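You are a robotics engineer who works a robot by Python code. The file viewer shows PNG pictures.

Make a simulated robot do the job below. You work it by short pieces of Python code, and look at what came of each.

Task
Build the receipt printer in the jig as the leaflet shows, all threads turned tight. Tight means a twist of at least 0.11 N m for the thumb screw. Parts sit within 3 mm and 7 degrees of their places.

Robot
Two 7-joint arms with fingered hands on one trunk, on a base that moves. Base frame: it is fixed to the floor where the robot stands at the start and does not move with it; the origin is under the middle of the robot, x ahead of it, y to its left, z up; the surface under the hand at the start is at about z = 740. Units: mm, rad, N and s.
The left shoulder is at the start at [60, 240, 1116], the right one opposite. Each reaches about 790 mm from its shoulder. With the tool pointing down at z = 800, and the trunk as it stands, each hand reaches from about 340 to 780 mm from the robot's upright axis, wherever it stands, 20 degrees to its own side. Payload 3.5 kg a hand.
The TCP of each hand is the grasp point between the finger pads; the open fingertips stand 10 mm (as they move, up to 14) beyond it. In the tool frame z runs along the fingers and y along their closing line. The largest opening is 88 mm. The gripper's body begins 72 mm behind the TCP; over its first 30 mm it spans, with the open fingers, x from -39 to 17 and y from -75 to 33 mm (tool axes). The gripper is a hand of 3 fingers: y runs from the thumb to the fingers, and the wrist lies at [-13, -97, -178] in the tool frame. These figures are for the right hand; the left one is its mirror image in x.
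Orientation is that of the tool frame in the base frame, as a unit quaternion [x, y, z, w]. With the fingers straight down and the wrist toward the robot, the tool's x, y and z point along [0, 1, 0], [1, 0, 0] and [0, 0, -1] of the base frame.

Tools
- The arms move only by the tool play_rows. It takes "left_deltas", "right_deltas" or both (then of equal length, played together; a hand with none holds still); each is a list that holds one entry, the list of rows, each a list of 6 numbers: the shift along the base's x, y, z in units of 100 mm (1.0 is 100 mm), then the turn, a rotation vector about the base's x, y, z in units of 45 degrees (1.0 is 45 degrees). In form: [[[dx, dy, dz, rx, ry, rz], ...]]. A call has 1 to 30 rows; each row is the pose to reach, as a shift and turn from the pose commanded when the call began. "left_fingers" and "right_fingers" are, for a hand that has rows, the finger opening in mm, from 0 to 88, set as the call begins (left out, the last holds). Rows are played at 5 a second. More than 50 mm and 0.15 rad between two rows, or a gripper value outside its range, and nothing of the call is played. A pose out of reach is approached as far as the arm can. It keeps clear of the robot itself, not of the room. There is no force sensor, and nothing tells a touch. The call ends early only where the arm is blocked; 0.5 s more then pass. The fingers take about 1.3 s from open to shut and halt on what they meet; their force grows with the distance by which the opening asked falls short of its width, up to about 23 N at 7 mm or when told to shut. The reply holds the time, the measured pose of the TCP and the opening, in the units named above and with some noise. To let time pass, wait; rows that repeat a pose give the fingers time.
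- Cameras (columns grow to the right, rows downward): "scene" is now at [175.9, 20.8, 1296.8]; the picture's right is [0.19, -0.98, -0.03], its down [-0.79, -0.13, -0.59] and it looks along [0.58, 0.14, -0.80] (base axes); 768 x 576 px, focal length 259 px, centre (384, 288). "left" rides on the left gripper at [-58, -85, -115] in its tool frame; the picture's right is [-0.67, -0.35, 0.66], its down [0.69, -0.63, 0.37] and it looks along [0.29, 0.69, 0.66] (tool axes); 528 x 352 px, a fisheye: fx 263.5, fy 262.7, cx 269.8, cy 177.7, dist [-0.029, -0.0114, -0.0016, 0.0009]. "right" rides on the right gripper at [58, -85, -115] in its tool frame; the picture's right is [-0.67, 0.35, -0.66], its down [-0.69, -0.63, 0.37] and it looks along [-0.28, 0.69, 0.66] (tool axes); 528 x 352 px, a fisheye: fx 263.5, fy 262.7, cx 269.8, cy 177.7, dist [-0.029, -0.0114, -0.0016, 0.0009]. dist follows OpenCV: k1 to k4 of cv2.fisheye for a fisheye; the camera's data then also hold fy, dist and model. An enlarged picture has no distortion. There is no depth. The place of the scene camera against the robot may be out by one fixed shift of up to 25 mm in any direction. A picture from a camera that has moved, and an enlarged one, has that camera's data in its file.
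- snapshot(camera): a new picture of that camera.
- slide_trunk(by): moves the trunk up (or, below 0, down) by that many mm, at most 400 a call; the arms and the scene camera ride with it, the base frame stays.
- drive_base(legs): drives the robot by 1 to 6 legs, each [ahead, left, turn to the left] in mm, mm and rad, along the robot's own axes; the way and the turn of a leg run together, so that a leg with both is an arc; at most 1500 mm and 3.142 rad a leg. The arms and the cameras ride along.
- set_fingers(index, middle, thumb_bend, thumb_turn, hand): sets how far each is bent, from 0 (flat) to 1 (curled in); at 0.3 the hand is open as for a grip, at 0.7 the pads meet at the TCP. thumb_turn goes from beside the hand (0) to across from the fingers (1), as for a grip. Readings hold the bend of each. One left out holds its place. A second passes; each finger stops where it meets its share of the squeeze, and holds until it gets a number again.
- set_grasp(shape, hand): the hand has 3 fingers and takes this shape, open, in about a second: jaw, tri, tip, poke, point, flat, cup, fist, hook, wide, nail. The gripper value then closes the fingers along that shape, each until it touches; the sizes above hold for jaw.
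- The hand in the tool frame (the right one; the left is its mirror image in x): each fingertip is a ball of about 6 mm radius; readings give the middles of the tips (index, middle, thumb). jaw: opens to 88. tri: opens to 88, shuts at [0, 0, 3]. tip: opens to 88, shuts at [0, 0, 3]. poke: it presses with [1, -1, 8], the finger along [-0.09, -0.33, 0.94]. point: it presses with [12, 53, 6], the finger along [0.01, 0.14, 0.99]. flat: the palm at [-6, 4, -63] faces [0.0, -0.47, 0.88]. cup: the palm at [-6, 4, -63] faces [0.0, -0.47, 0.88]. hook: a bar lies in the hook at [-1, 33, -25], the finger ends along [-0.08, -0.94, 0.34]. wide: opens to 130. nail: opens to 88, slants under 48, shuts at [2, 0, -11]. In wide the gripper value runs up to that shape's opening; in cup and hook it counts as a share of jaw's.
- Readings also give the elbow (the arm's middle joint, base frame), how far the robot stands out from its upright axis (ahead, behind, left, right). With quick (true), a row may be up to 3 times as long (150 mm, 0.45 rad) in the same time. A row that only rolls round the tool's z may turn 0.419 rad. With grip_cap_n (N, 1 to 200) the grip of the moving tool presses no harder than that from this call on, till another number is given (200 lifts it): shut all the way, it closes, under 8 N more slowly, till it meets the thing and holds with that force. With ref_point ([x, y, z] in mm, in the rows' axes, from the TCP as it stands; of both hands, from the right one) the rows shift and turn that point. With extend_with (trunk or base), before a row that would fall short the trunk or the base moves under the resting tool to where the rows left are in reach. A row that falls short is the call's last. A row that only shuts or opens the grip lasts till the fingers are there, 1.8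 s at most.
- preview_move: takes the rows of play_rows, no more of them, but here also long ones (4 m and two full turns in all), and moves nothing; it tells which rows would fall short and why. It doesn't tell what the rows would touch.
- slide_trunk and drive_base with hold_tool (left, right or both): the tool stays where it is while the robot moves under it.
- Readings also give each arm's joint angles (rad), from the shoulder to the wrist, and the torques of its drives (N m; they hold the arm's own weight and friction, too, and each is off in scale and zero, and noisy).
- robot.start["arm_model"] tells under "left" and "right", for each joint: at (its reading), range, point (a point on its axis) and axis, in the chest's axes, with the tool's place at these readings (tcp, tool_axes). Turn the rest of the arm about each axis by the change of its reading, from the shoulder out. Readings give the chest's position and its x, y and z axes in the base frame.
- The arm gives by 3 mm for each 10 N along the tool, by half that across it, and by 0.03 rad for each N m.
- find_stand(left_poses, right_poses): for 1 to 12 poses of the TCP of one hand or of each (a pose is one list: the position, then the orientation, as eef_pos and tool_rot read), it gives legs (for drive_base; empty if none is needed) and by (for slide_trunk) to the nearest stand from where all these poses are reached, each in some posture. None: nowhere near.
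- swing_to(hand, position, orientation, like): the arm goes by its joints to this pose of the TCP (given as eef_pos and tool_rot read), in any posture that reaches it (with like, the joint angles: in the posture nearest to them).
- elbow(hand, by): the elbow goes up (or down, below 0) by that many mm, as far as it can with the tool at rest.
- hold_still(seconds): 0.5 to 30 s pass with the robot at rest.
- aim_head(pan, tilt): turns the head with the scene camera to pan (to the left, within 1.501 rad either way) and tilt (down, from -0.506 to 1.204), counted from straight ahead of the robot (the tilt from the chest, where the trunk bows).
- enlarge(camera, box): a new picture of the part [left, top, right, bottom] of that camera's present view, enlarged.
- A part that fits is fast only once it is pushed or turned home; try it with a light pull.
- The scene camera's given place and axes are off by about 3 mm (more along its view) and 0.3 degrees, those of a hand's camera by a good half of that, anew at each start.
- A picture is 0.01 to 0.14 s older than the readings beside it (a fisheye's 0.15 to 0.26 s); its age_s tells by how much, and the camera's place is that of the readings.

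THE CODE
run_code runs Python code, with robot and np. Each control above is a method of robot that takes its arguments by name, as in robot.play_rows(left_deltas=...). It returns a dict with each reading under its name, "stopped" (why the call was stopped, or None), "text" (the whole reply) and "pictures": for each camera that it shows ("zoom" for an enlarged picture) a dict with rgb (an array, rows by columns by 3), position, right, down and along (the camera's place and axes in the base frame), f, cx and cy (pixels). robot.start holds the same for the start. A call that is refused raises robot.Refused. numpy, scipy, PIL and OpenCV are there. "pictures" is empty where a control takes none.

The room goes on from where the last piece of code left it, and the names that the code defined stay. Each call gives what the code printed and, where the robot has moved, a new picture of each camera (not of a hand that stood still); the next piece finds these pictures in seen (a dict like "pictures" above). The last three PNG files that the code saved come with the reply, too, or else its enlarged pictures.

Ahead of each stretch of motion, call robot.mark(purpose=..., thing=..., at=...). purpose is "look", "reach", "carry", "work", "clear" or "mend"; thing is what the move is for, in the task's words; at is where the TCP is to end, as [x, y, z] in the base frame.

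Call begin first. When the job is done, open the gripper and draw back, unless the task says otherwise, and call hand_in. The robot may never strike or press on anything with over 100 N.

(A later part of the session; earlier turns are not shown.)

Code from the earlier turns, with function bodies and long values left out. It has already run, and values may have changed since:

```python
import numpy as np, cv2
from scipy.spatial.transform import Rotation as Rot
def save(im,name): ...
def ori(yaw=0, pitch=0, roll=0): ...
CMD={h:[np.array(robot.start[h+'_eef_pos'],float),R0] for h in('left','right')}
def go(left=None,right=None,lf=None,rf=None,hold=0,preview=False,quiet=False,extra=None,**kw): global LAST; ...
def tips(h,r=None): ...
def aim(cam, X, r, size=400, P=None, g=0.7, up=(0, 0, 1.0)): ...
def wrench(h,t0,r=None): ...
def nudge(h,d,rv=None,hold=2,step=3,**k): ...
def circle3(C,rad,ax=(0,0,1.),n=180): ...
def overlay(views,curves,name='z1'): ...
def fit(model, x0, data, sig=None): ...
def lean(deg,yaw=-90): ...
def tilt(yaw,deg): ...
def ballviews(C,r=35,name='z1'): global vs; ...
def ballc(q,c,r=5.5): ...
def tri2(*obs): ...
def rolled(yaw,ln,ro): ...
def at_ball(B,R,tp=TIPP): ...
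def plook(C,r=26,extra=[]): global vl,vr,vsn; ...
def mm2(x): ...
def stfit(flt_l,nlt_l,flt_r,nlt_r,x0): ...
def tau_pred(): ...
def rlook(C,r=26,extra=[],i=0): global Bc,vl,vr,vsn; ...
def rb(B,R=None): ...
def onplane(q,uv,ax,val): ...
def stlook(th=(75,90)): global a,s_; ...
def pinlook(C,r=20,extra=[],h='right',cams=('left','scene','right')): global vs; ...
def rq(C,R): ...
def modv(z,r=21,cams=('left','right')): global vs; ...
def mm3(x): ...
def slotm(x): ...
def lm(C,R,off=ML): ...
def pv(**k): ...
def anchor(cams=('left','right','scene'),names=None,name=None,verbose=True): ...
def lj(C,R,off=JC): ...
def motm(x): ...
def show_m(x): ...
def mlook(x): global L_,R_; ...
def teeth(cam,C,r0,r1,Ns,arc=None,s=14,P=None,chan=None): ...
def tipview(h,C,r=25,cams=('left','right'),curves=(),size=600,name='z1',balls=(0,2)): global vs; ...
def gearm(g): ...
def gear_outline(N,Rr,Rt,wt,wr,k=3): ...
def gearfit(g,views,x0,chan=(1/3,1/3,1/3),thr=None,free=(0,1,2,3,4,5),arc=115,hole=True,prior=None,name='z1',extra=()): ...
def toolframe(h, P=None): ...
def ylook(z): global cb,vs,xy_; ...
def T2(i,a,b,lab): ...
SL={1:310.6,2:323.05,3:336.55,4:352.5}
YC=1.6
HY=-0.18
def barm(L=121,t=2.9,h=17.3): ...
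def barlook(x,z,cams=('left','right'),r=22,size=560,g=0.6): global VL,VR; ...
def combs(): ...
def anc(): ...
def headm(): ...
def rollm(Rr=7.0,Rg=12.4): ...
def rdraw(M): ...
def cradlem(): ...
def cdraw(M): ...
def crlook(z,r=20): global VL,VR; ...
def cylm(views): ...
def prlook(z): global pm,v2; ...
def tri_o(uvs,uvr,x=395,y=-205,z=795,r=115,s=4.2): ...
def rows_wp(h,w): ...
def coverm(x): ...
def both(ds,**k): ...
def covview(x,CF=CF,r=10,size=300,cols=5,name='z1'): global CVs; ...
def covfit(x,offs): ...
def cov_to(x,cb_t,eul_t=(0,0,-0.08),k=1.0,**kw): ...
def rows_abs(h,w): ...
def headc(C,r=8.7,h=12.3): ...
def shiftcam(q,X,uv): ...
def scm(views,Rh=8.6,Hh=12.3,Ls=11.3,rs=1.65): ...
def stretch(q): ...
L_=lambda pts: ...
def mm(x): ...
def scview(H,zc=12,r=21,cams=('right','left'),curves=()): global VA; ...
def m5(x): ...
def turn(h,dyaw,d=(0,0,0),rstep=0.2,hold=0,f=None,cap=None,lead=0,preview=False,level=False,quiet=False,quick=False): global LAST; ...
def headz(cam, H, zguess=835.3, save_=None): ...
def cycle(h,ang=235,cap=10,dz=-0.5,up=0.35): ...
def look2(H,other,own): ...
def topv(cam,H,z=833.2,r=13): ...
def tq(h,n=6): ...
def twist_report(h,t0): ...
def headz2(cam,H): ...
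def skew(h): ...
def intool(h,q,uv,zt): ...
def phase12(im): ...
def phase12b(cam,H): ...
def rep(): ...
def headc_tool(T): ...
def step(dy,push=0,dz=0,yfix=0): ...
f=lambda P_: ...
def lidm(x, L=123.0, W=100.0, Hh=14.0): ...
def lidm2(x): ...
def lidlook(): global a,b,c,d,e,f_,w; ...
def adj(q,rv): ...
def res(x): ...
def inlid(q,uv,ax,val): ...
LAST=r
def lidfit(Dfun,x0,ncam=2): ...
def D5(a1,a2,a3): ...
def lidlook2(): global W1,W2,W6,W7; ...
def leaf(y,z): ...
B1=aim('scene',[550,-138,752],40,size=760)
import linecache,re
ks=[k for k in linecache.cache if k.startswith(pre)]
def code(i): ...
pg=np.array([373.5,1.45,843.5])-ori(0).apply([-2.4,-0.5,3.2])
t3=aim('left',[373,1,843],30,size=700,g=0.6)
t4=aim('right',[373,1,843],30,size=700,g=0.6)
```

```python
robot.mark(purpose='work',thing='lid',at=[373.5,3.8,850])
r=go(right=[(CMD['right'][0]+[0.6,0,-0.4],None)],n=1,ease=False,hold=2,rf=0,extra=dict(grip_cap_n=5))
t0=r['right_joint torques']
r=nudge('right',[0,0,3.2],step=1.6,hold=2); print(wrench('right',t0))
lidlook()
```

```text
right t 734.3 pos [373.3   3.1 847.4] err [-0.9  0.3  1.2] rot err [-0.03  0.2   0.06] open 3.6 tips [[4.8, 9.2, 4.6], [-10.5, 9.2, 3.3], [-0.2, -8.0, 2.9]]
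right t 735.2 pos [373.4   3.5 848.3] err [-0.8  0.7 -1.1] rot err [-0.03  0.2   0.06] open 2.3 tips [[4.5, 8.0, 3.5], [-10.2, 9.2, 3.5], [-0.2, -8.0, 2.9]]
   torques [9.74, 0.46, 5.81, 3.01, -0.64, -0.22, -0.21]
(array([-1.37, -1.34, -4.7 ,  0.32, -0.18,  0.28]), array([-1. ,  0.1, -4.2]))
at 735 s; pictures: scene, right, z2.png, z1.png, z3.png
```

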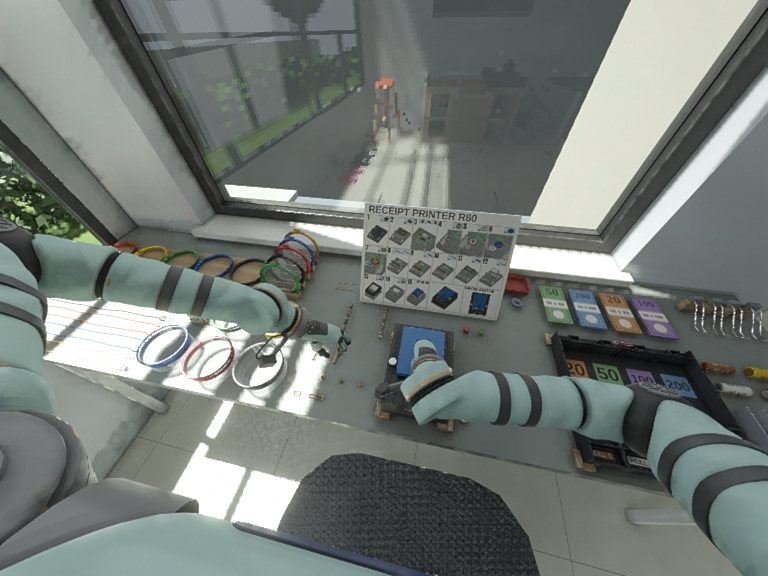

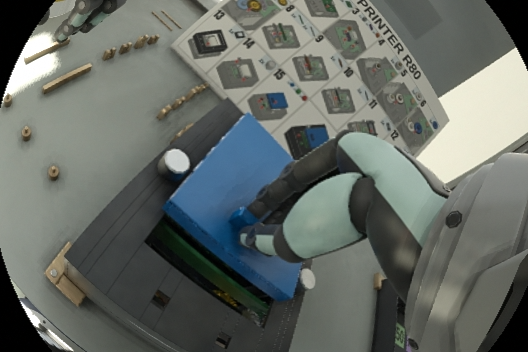

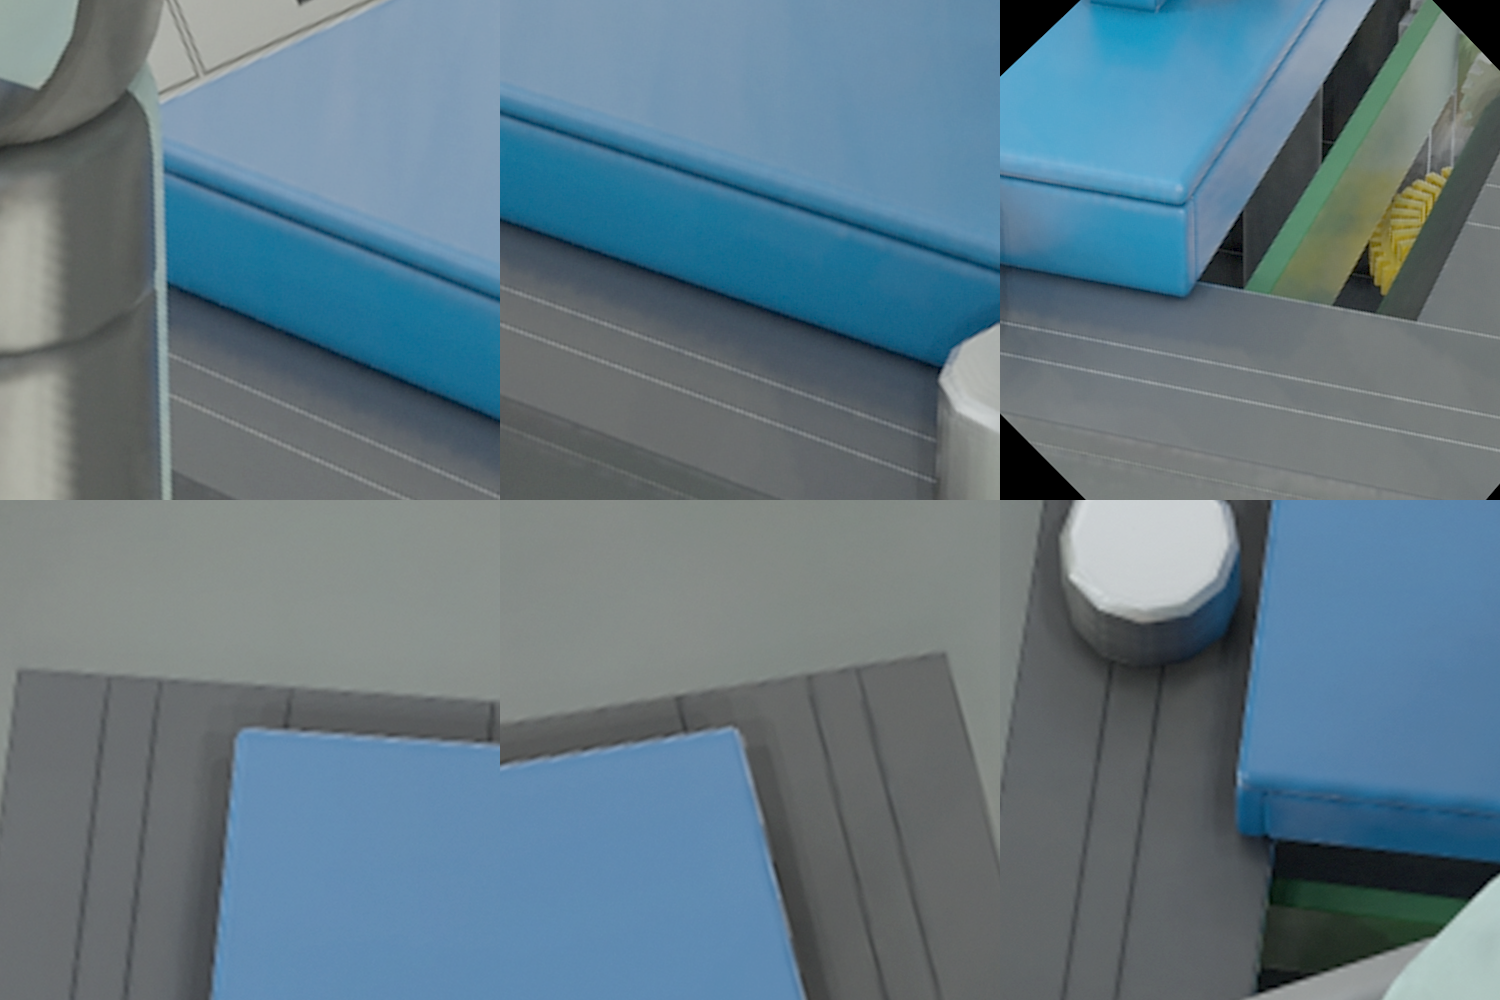

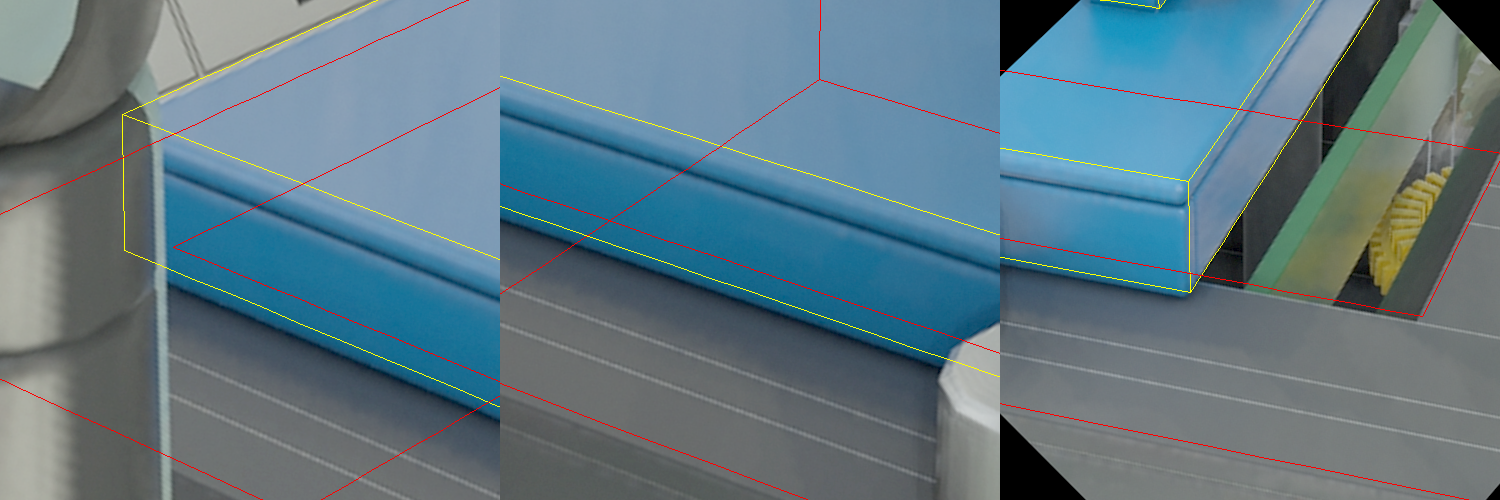

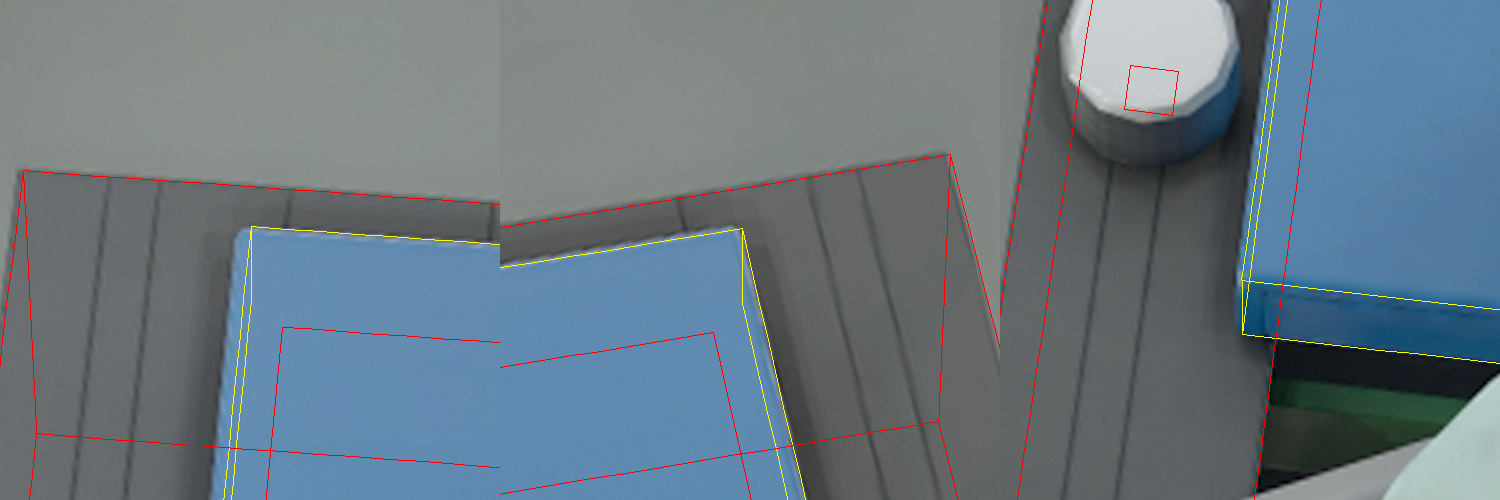

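```python
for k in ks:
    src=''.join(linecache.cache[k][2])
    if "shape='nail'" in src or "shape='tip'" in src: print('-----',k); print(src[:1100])
def btn(x):
    T=np.array(x[:3]); return dict(top=circle3(T,x[3]),mid=circle3(T-[0,0,x[4]],x[3]),bot=circle3([T[0],T[1],740],x[3]))
xg=fit(btn,[550,-158,755,7.8,7],[(B1,'top',[(569,240),(495,298),(643,298),(569,358)]),(B1,'mid',[(569,396),(520,380)]),(B1,'bot',[(567,441),(515,420)])])
xr=fit(btn,[550,-119,755,7.8,7],[(B1,'top',[(211,342),(135,402),(287,402),(211,463)]),(B1,'mid',[(212,500),(160,484)]),(B1,'bot',[(213,546),(160,527)])])
```

```text
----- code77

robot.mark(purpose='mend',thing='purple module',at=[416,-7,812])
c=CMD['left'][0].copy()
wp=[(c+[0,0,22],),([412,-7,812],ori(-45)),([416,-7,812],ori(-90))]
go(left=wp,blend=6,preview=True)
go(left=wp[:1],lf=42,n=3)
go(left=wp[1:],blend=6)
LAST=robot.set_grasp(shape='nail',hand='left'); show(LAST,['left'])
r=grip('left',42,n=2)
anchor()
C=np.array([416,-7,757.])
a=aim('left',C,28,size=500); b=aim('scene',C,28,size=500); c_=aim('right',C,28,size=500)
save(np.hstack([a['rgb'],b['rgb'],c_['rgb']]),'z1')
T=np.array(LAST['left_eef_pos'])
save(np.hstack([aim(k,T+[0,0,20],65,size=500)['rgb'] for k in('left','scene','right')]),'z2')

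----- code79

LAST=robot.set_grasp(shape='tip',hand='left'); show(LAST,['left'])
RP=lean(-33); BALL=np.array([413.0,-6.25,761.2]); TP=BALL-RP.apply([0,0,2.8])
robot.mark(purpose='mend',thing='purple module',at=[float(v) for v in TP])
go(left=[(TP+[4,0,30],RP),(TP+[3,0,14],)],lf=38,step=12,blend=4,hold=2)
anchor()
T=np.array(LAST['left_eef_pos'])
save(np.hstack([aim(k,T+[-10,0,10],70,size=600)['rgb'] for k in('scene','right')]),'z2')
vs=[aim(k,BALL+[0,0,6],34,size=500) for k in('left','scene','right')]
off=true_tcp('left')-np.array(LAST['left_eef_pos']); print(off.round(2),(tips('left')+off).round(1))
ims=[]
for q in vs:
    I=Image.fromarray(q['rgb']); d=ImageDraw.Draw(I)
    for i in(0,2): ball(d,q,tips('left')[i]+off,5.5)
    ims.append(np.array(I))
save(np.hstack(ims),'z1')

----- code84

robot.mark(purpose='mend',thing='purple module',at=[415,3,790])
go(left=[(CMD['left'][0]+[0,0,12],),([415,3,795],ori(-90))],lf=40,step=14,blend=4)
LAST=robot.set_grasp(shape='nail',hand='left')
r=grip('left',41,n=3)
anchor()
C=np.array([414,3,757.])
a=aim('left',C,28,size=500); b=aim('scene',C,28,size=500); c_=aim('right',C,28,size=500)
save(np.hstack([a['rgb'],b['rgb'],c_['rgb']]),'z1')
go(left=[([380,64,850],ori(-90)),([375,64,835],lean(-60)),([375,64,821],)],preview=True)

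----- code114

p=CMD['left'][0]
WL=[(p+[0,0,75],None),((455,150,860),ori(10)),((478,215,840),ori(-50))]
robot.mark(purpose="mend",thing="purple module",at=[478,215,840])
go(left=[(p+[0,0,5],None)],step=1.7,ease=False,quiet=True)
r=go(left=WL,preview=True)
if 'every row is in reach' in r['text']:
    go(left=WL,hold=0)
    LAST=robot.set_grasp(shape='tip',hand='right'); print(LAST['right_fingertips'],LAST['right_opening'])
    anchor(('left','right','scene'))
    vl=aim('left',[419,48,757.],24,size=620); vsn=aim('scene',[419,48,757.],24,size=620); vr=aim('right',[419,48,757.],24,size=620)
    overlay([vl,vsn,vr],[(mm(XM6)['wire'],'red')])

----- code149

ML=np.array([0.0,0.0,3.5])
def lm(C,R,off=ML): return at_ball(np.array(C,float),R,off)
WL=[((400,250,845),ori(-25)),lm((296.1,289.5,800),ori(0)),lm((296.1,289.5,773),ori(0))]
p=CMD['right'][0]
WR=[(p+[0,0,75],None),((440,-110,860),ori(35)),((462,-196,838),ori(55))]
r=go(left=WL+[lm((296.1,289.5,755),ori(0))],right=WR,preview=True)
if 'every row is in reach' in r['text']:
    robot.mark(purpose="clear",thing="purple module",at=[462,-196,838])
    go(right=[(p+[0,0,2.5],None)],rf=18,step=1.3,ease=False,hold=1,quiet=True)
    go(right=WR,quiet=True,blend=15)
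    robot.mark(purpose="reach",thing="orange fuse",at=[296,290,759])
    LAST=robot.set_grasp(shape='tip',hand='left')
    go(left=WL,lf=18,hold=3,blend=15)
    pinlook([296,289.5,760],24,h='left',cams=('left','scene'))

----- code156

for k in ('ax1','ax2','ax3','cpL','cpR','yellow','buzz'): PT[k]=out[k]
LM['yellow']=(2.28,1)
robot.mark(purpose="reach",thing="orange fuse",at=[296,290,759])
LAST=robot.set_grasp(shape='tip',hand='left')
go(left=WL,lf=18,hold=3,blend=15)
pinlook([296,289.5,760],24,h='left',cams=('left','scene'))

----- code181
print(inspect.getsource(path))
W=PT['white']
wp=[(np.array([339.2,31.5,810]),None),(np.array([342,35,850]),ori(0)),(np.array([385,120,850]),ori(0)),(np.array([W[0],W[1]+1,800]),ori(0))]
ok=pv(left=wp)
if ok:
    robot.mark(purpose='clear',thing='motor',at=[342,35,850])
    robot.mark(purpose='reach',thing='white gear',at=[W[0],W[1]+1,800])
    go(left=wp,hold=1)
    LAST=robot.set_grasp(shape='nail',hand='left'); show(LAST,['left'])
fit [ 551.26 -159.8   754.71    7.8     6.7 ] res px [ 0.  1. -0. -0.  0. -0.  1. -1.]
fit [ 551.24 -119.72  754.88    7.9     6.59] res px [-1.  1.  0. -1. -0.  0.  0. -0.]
at 735 s; pictures: none, as the robot has not moved
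```

```python
GB=np.array([551.3,-159.8,754.8]); RB_=np.array([551.25,-119.7,754.8])
JO=np.array([-2.4,-0.3,3.3])
hov=GB+[0,0,12]-ori(0).apply(JO)
c=CMD['right'][0].copy()
wp=[(c+[0,0,30],ori(0)),((520,-150,872),ori(0)),(hov+[0,0,25],ori(0)),(hov,ori(0))]
ok=pv(right=wp,blend=16)
pv(right=wp+[((551,-157,758),ori(0)),((551,-157,860),ori(0)),((308.4,-18,860),ori(0)),((308.4,-18,826),ori(0)),((322,26,826),ori(0)),((290,26,826),ori(0))],blend=0,step=150,rstep=0.4)
if ok:
    robot.mark(purpose='clear',thing='lid',at=[float(v) for v in c+[0,0,30]])
    go(right=[(c+[0,0,-1.0],None)],rf=25,n=1,hold=2,ease=False)
    robot.mark(purpose='reach',thing='green button',at=[float(v) for v in GB+[0,0,-2.8]-ori(0).apply(JO)])
    go(right=wp,blend=16,hold=2)
    t0=LAST['right_joint torques']
    T=np.array(LAST['right_eef_pos'])
    V1=aim('right',GB+[0,0,5],30,size=760,g=0.7); V2=aim('scene',GB+[0,0,5],30,size=760,g=0.7)
    overlay([V1,V2],[(btn([*GB,7.85,6.7])[k],(255,255,0)) for k in('top','mid')]+[(circle3(t,6,V1['along']),(0,255,0)) for t in tips('right')],'z1')
```

```text
every row is in reach
every row is in reach
right t 736.3 pos [373.8   3.1 848.3] err [-0.4  0.3 -0.1] rot err [-0.09  0.12 -0.27] open 19.9 tips [[4.6, 16.4, 3.9], [-9.7, 17.3, 3.6], [0.0, -17.8, 2.0]]
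right t 739.0 pos [ 551.  -159.3  769.2] err [-0.2 -1.8 -0.9] rot err [-0.1   0.12 -0.11] open 22.9 tips [[5.0, 18.0, 3.5], [-9.2, 18.4, 3.7], [-0.3, -18.8, 3.4]]
at 739 s; pictures: scene, right, z1.png
```

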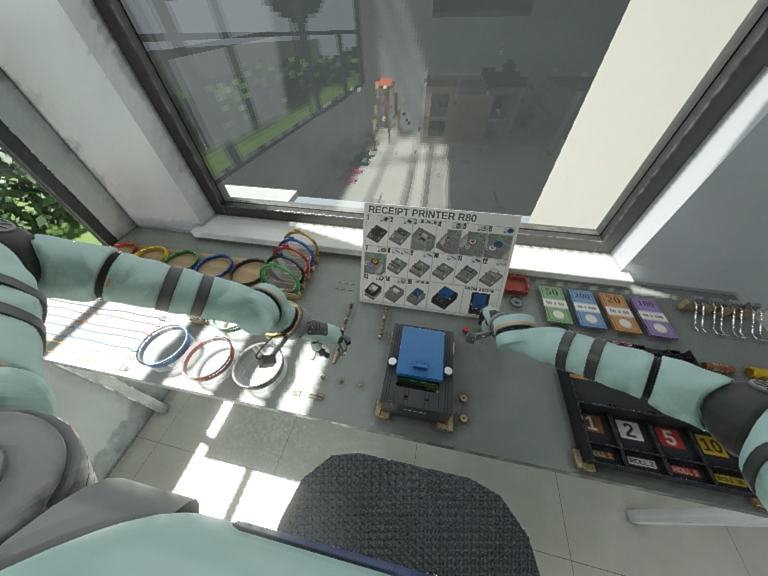

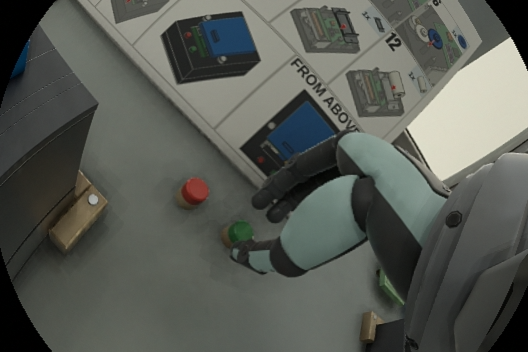

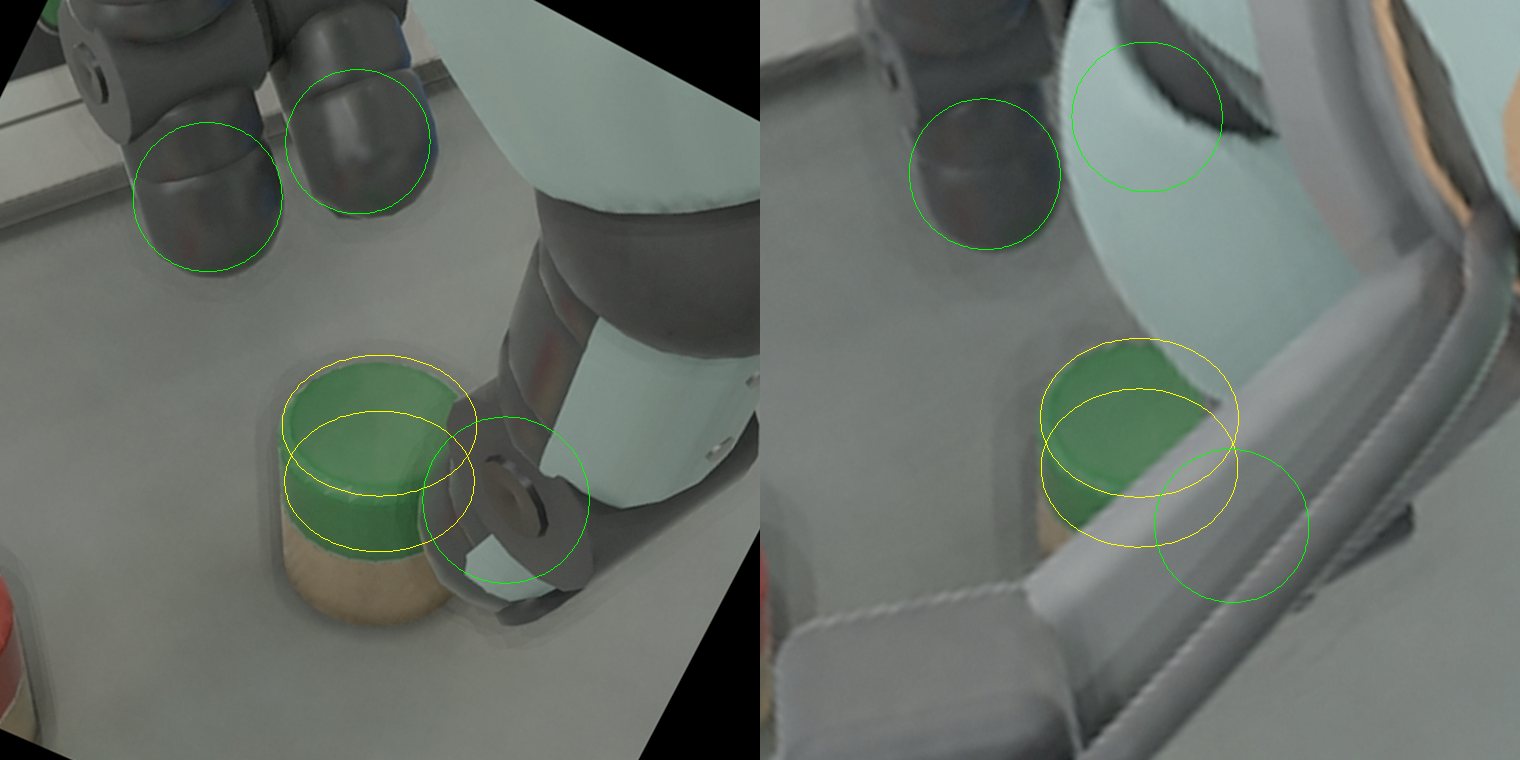

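```python
Lf=aim('right',[602.5+0.57*40,-60,780],55,size=760,g=0.8); Lg=aim('right',[602.5+0.57*35,-140,775],45,size=760,g=0.8)
save(np.hstack([Lf['rgb'],Lg['rgb']]),'z2')
r=go(right=[(CMD['right'][0]+[0.3,1.1,-5],None),(CMD['right'][0]+[0.3,1.1,-14.0],None)],step=5,blend=1,hold=2); print(wrench('right',t0))
def grablook(B):
    global V1,V2
    V1=aim('right',B+[0,0,-2],25,size=760,g=0.6); V2=aim('scene',B+[0,0,-2],25,size=760,g=0.6)
    print(tips('right').round(1))
    overlay([V1,V2],[(btn([*B,7.85,6.7])[k],(255,255,0)) for k in('top','mid')]+[(circle3(t,6,V1['along']),(0,255,0)) for t in tips('right')],'z1')
grablook(GB)
```

```text
right t 740.5 pos [ 550.4 -156.2  755.1] err [-1.1  0.2 -1. ] rot err [ 0.14  0.2  -0.1 ] open 22.9 tips [[5.0, 18.0, 3.5], [-9.2, 18.4, 3.7], [-0.3, -18.8, 3.4]]
(array([-3.15, -2.08,  1.12,  0.38, -0.63,  0.08]), array([-0.2, -0.3,  0.3]))
[[ 568.6 -150.8  753.7]
 [ 569.3 -165.   753.3]
 [ 532.1 -156.8  749.6]]
at 741 s; pictures: scene, right, z2.png, z1.png
```

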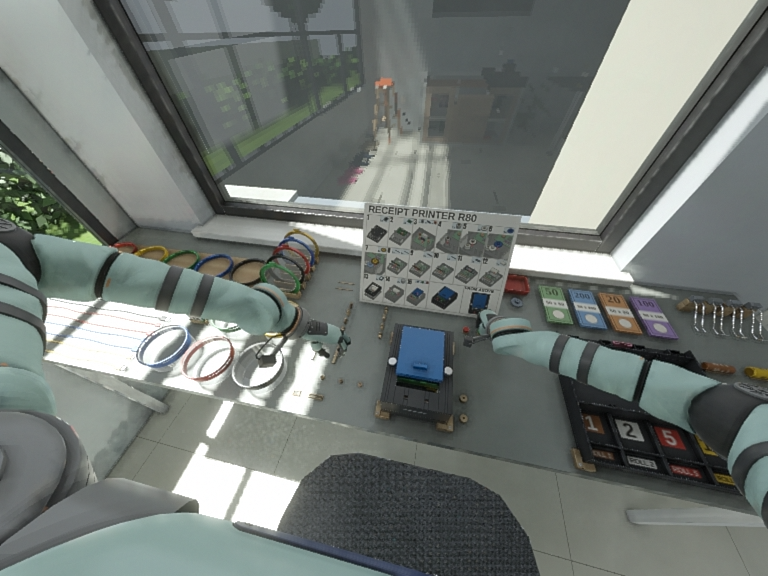

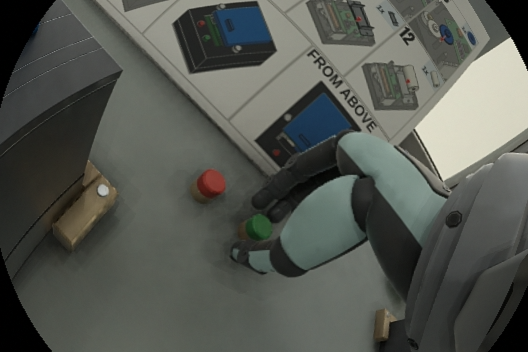

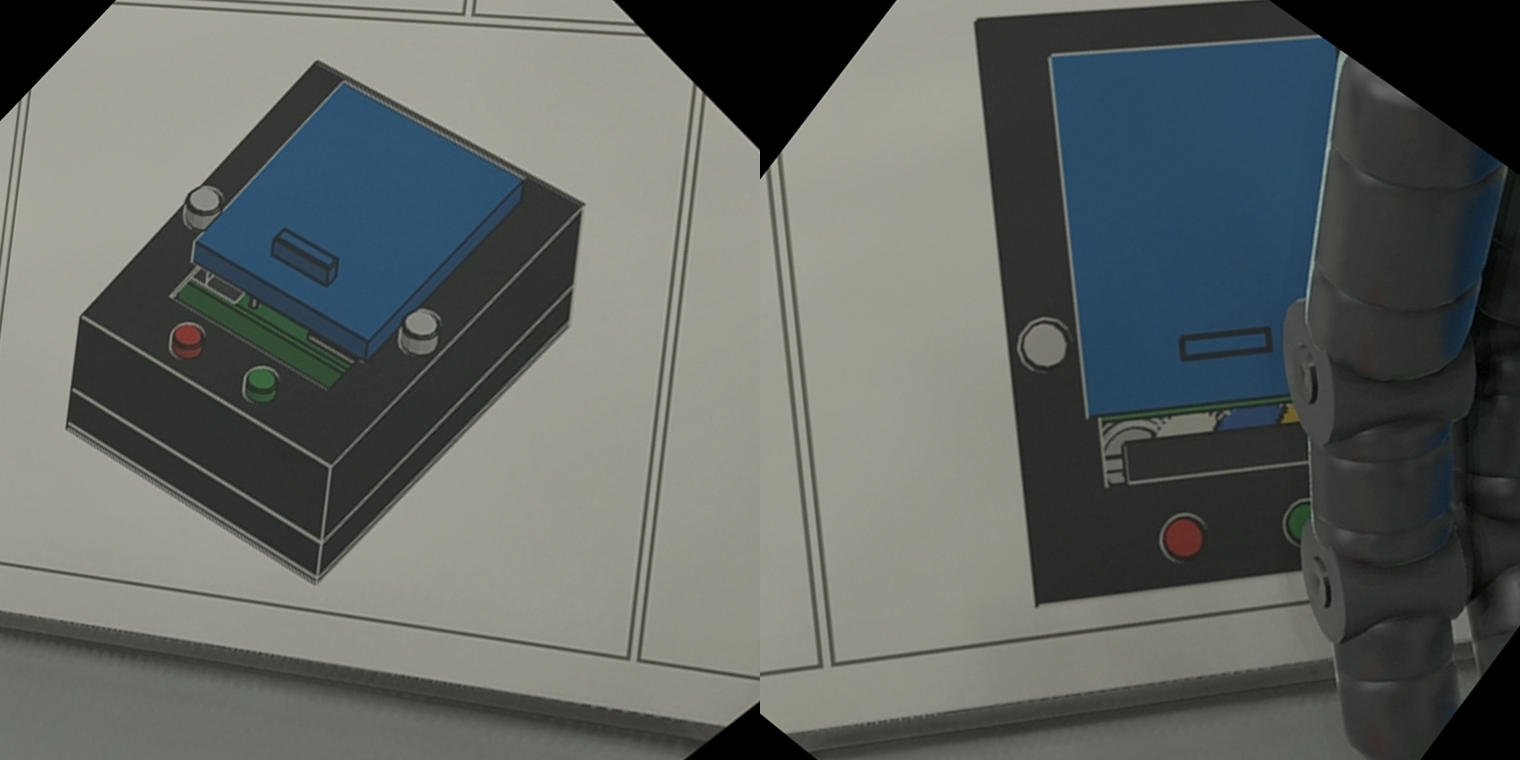

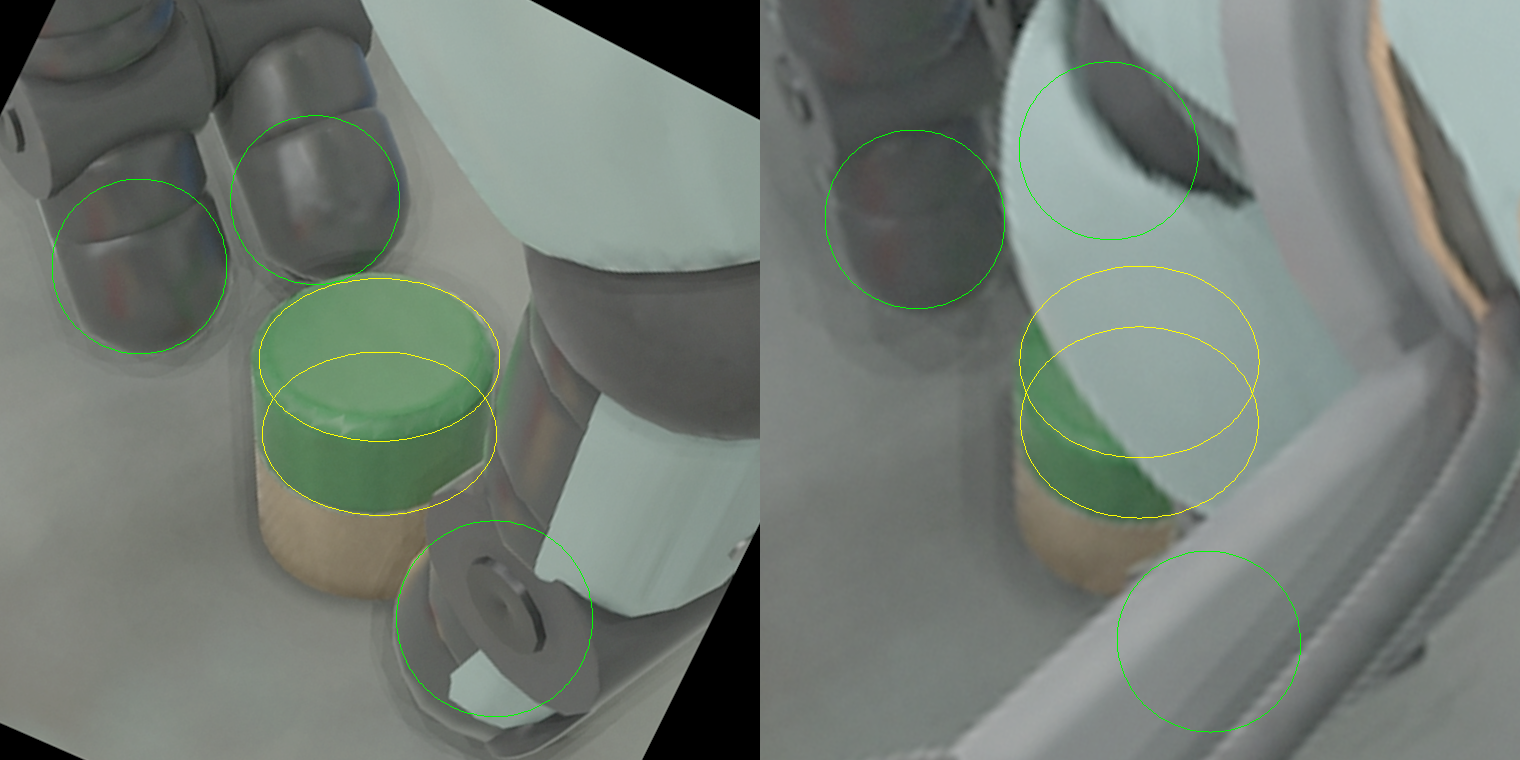

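```python
R0=Rot.from_matrix(np.array([[0,1,0],[1,0,0],[0,0,-1.]]).T)
print(np.degrees((CMD['right'][1]*R0.inv()).as_rotvec()).round(2), np.degrees((CMD['left'][1]*ori(-68).inv()).as_rotvec()).round(2))
r=go(right=[(np.array([551.6,-156.9,756.1]),ori(0))],step=3,rstep=0.04,ease=False,hold=2); print(wrench('right',t0))
grablook(GB)
```

```text
[ 0.92 -6.6   1.24] [-0.  0. -0.]
right t 741.6 pos [ 550.5 -155.6  755.7] err [-1.1  1.3 -0.4] rot err [ 0.24  0.08 -0.  ] open 22.9 tips [[5.0, 18.0, 3.5], [-9.2, 18.4, 3.7], [-0.3, -18.8, 3.4]]
(array([-7.14, -1.84,  3.5 ,  0.23, -1.12, -0.1 ]), array([-2. , -0.6,  2.1]))
[[ 568.5 -150.6  752.2]
 [ 568.9 -164.8  751.9]
 [ 531.7 -155.9  752.3]]
at 742 s; pictures: scene, right, z1.png
```

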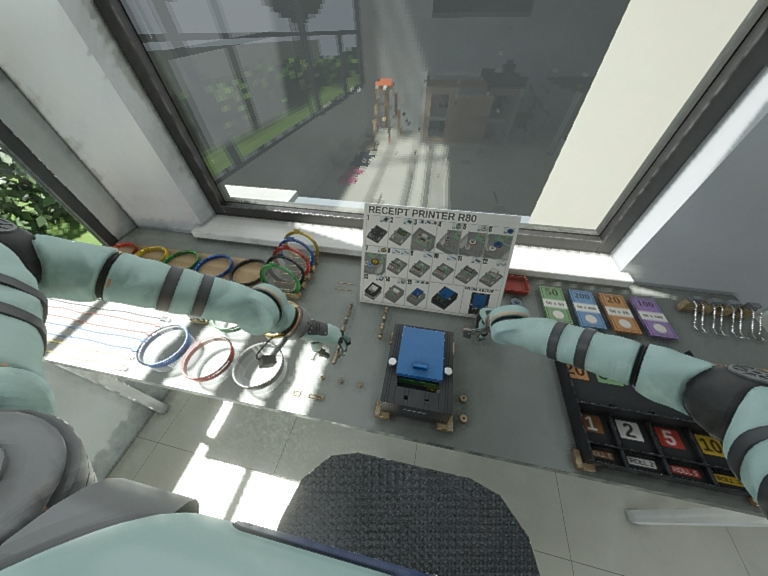

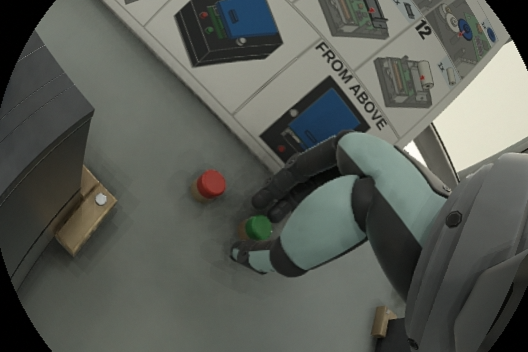

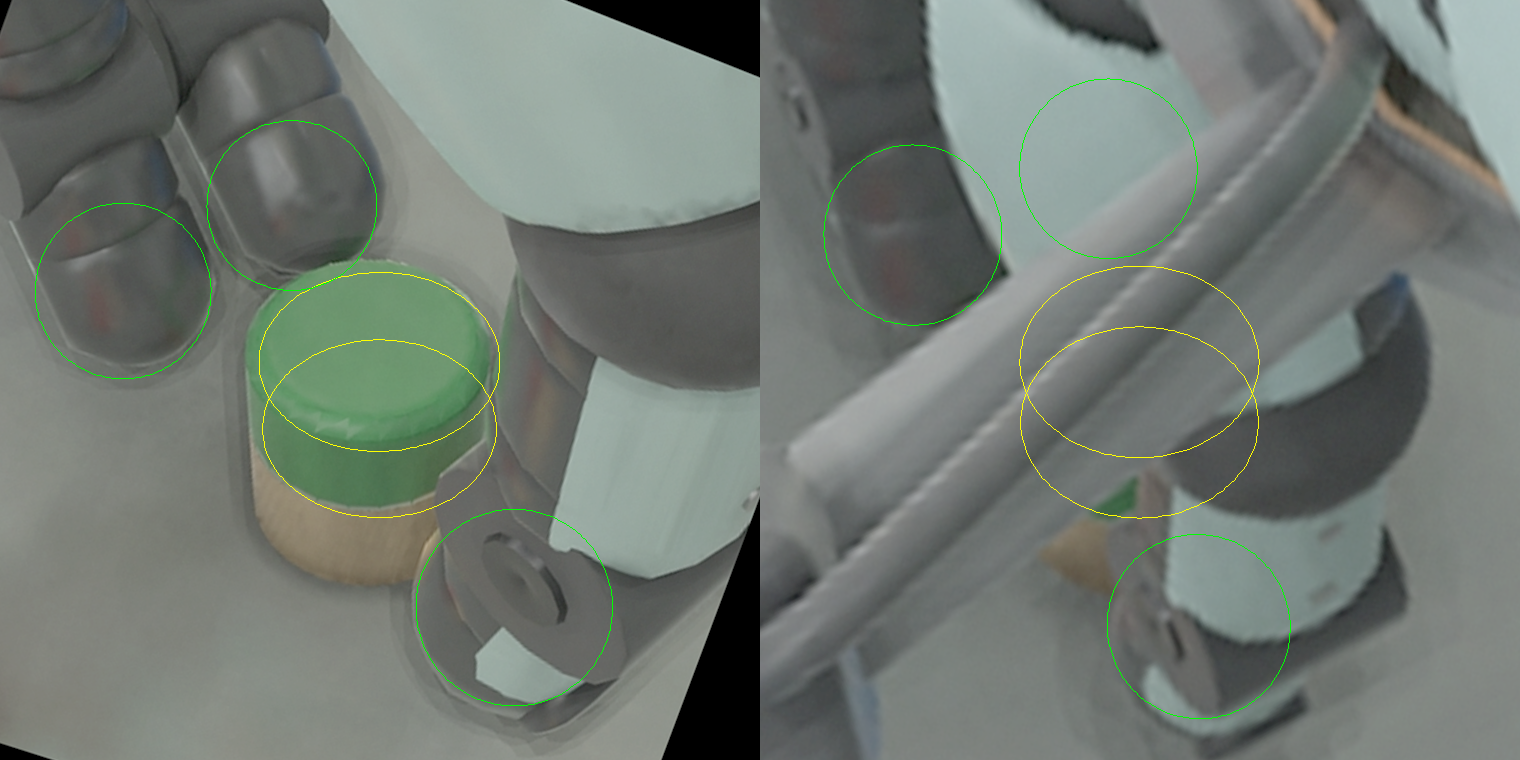

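```python
t0=LAST['right_joint torques']
r=go(right=[(CMD['right'][0]+[0.1,-0.7,0],None)],n=1,ease=False,hold=3,rf=0,extra=dict(grip_cap_n=5)); print(wrench('right',t0))
grablook(GB)
```

```text
right t 743.1 pos [ 552.1 -156.3  756. ] err [ 0.4  1.3 -0.1] rot err [ 0.16 -0.   -0.  ] open 9.3 tips [[5.1, 8.4, 4.0], [-9.0, 10.1, 2.7], [-0.6, -12.5, 2.2]]
(array([ 3.7 ,  0.57, -1.93,  0.  ,  0.29, -0.  ]), array([ 2.5,  0.5, -1.7]))
[[ 560.5 -151.2  752. ]
 [ 562.2 -165.3  753.3]
 [ 539.6 -156.9  753.8]]
at 743 s; pictures: scene, right, z1.png
```

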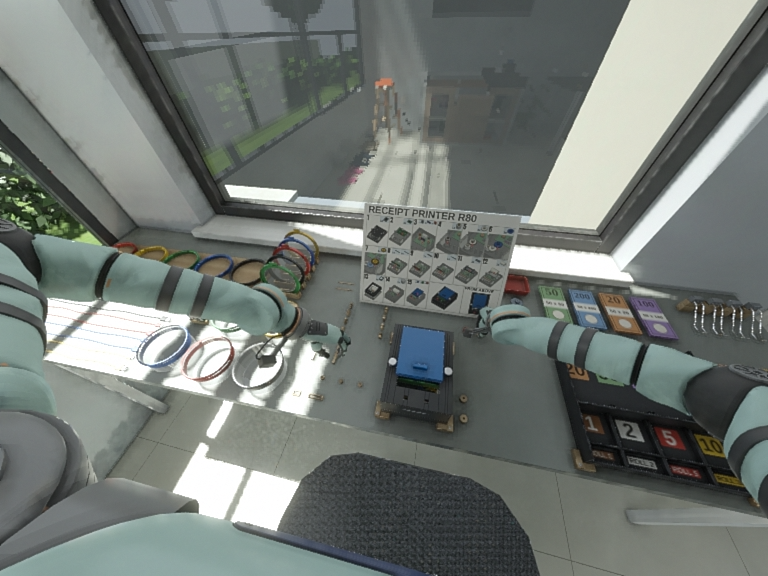

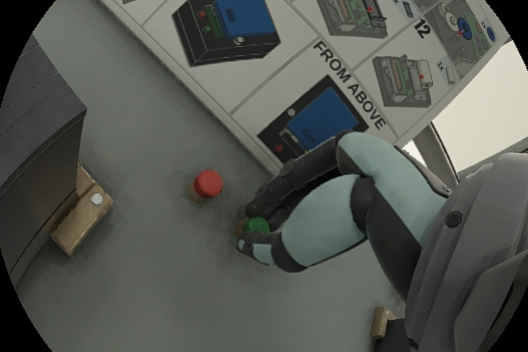

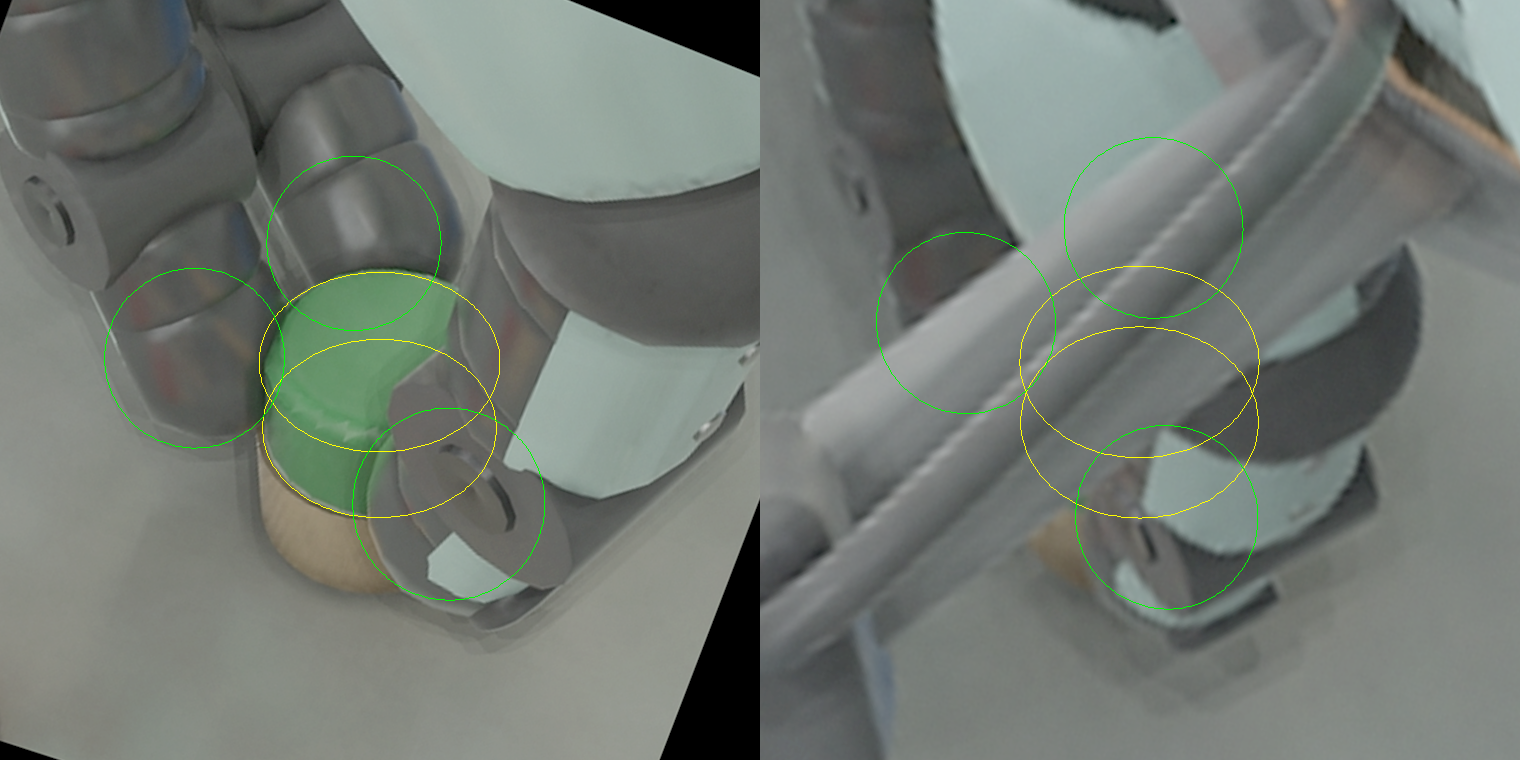

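```python
robot.mark(purpose='carry',thing='green button',at=[308.4,-18.1,832])
r=go(right=[(CMD['right'][0]+[0,0,20],None)],step=6,hold=2); print(wrench('right',t0))
Bn=GB+[0,0,20]
V1=aim('right',Bn+[0,0,-8],25,size=760,g=0.6); V2=aim('scene',Bn+[0,0,-8],30,size=760,g=0.6)
overlay([V1,V2],[(btn([*Bn,7.85,6.7])[k],(255,255,0)) for k in('top','mid')],'z1')
save(np.hstack([V1['rgb'],V2['rgb']]),'z2')
```

```text
right t 744.5 pos [ 551.  -157.9  775.3] err [-0.7 -0.3 -0.8] rot err [ 0.24  0.08 -0.  ] open 9.9 tips [[5.4, 7.9, 4.0], [-9.0, 10.1, 2.7], [-0.6, -12.5, 2.2]]
(array([ 2.72,  2.  , -2.25, -0.31,  0.26, -0.15]), array([ 1.1,  0.5, -1.5]))
at 745 s; pictures: scene, right, z1.png, z2.png
```

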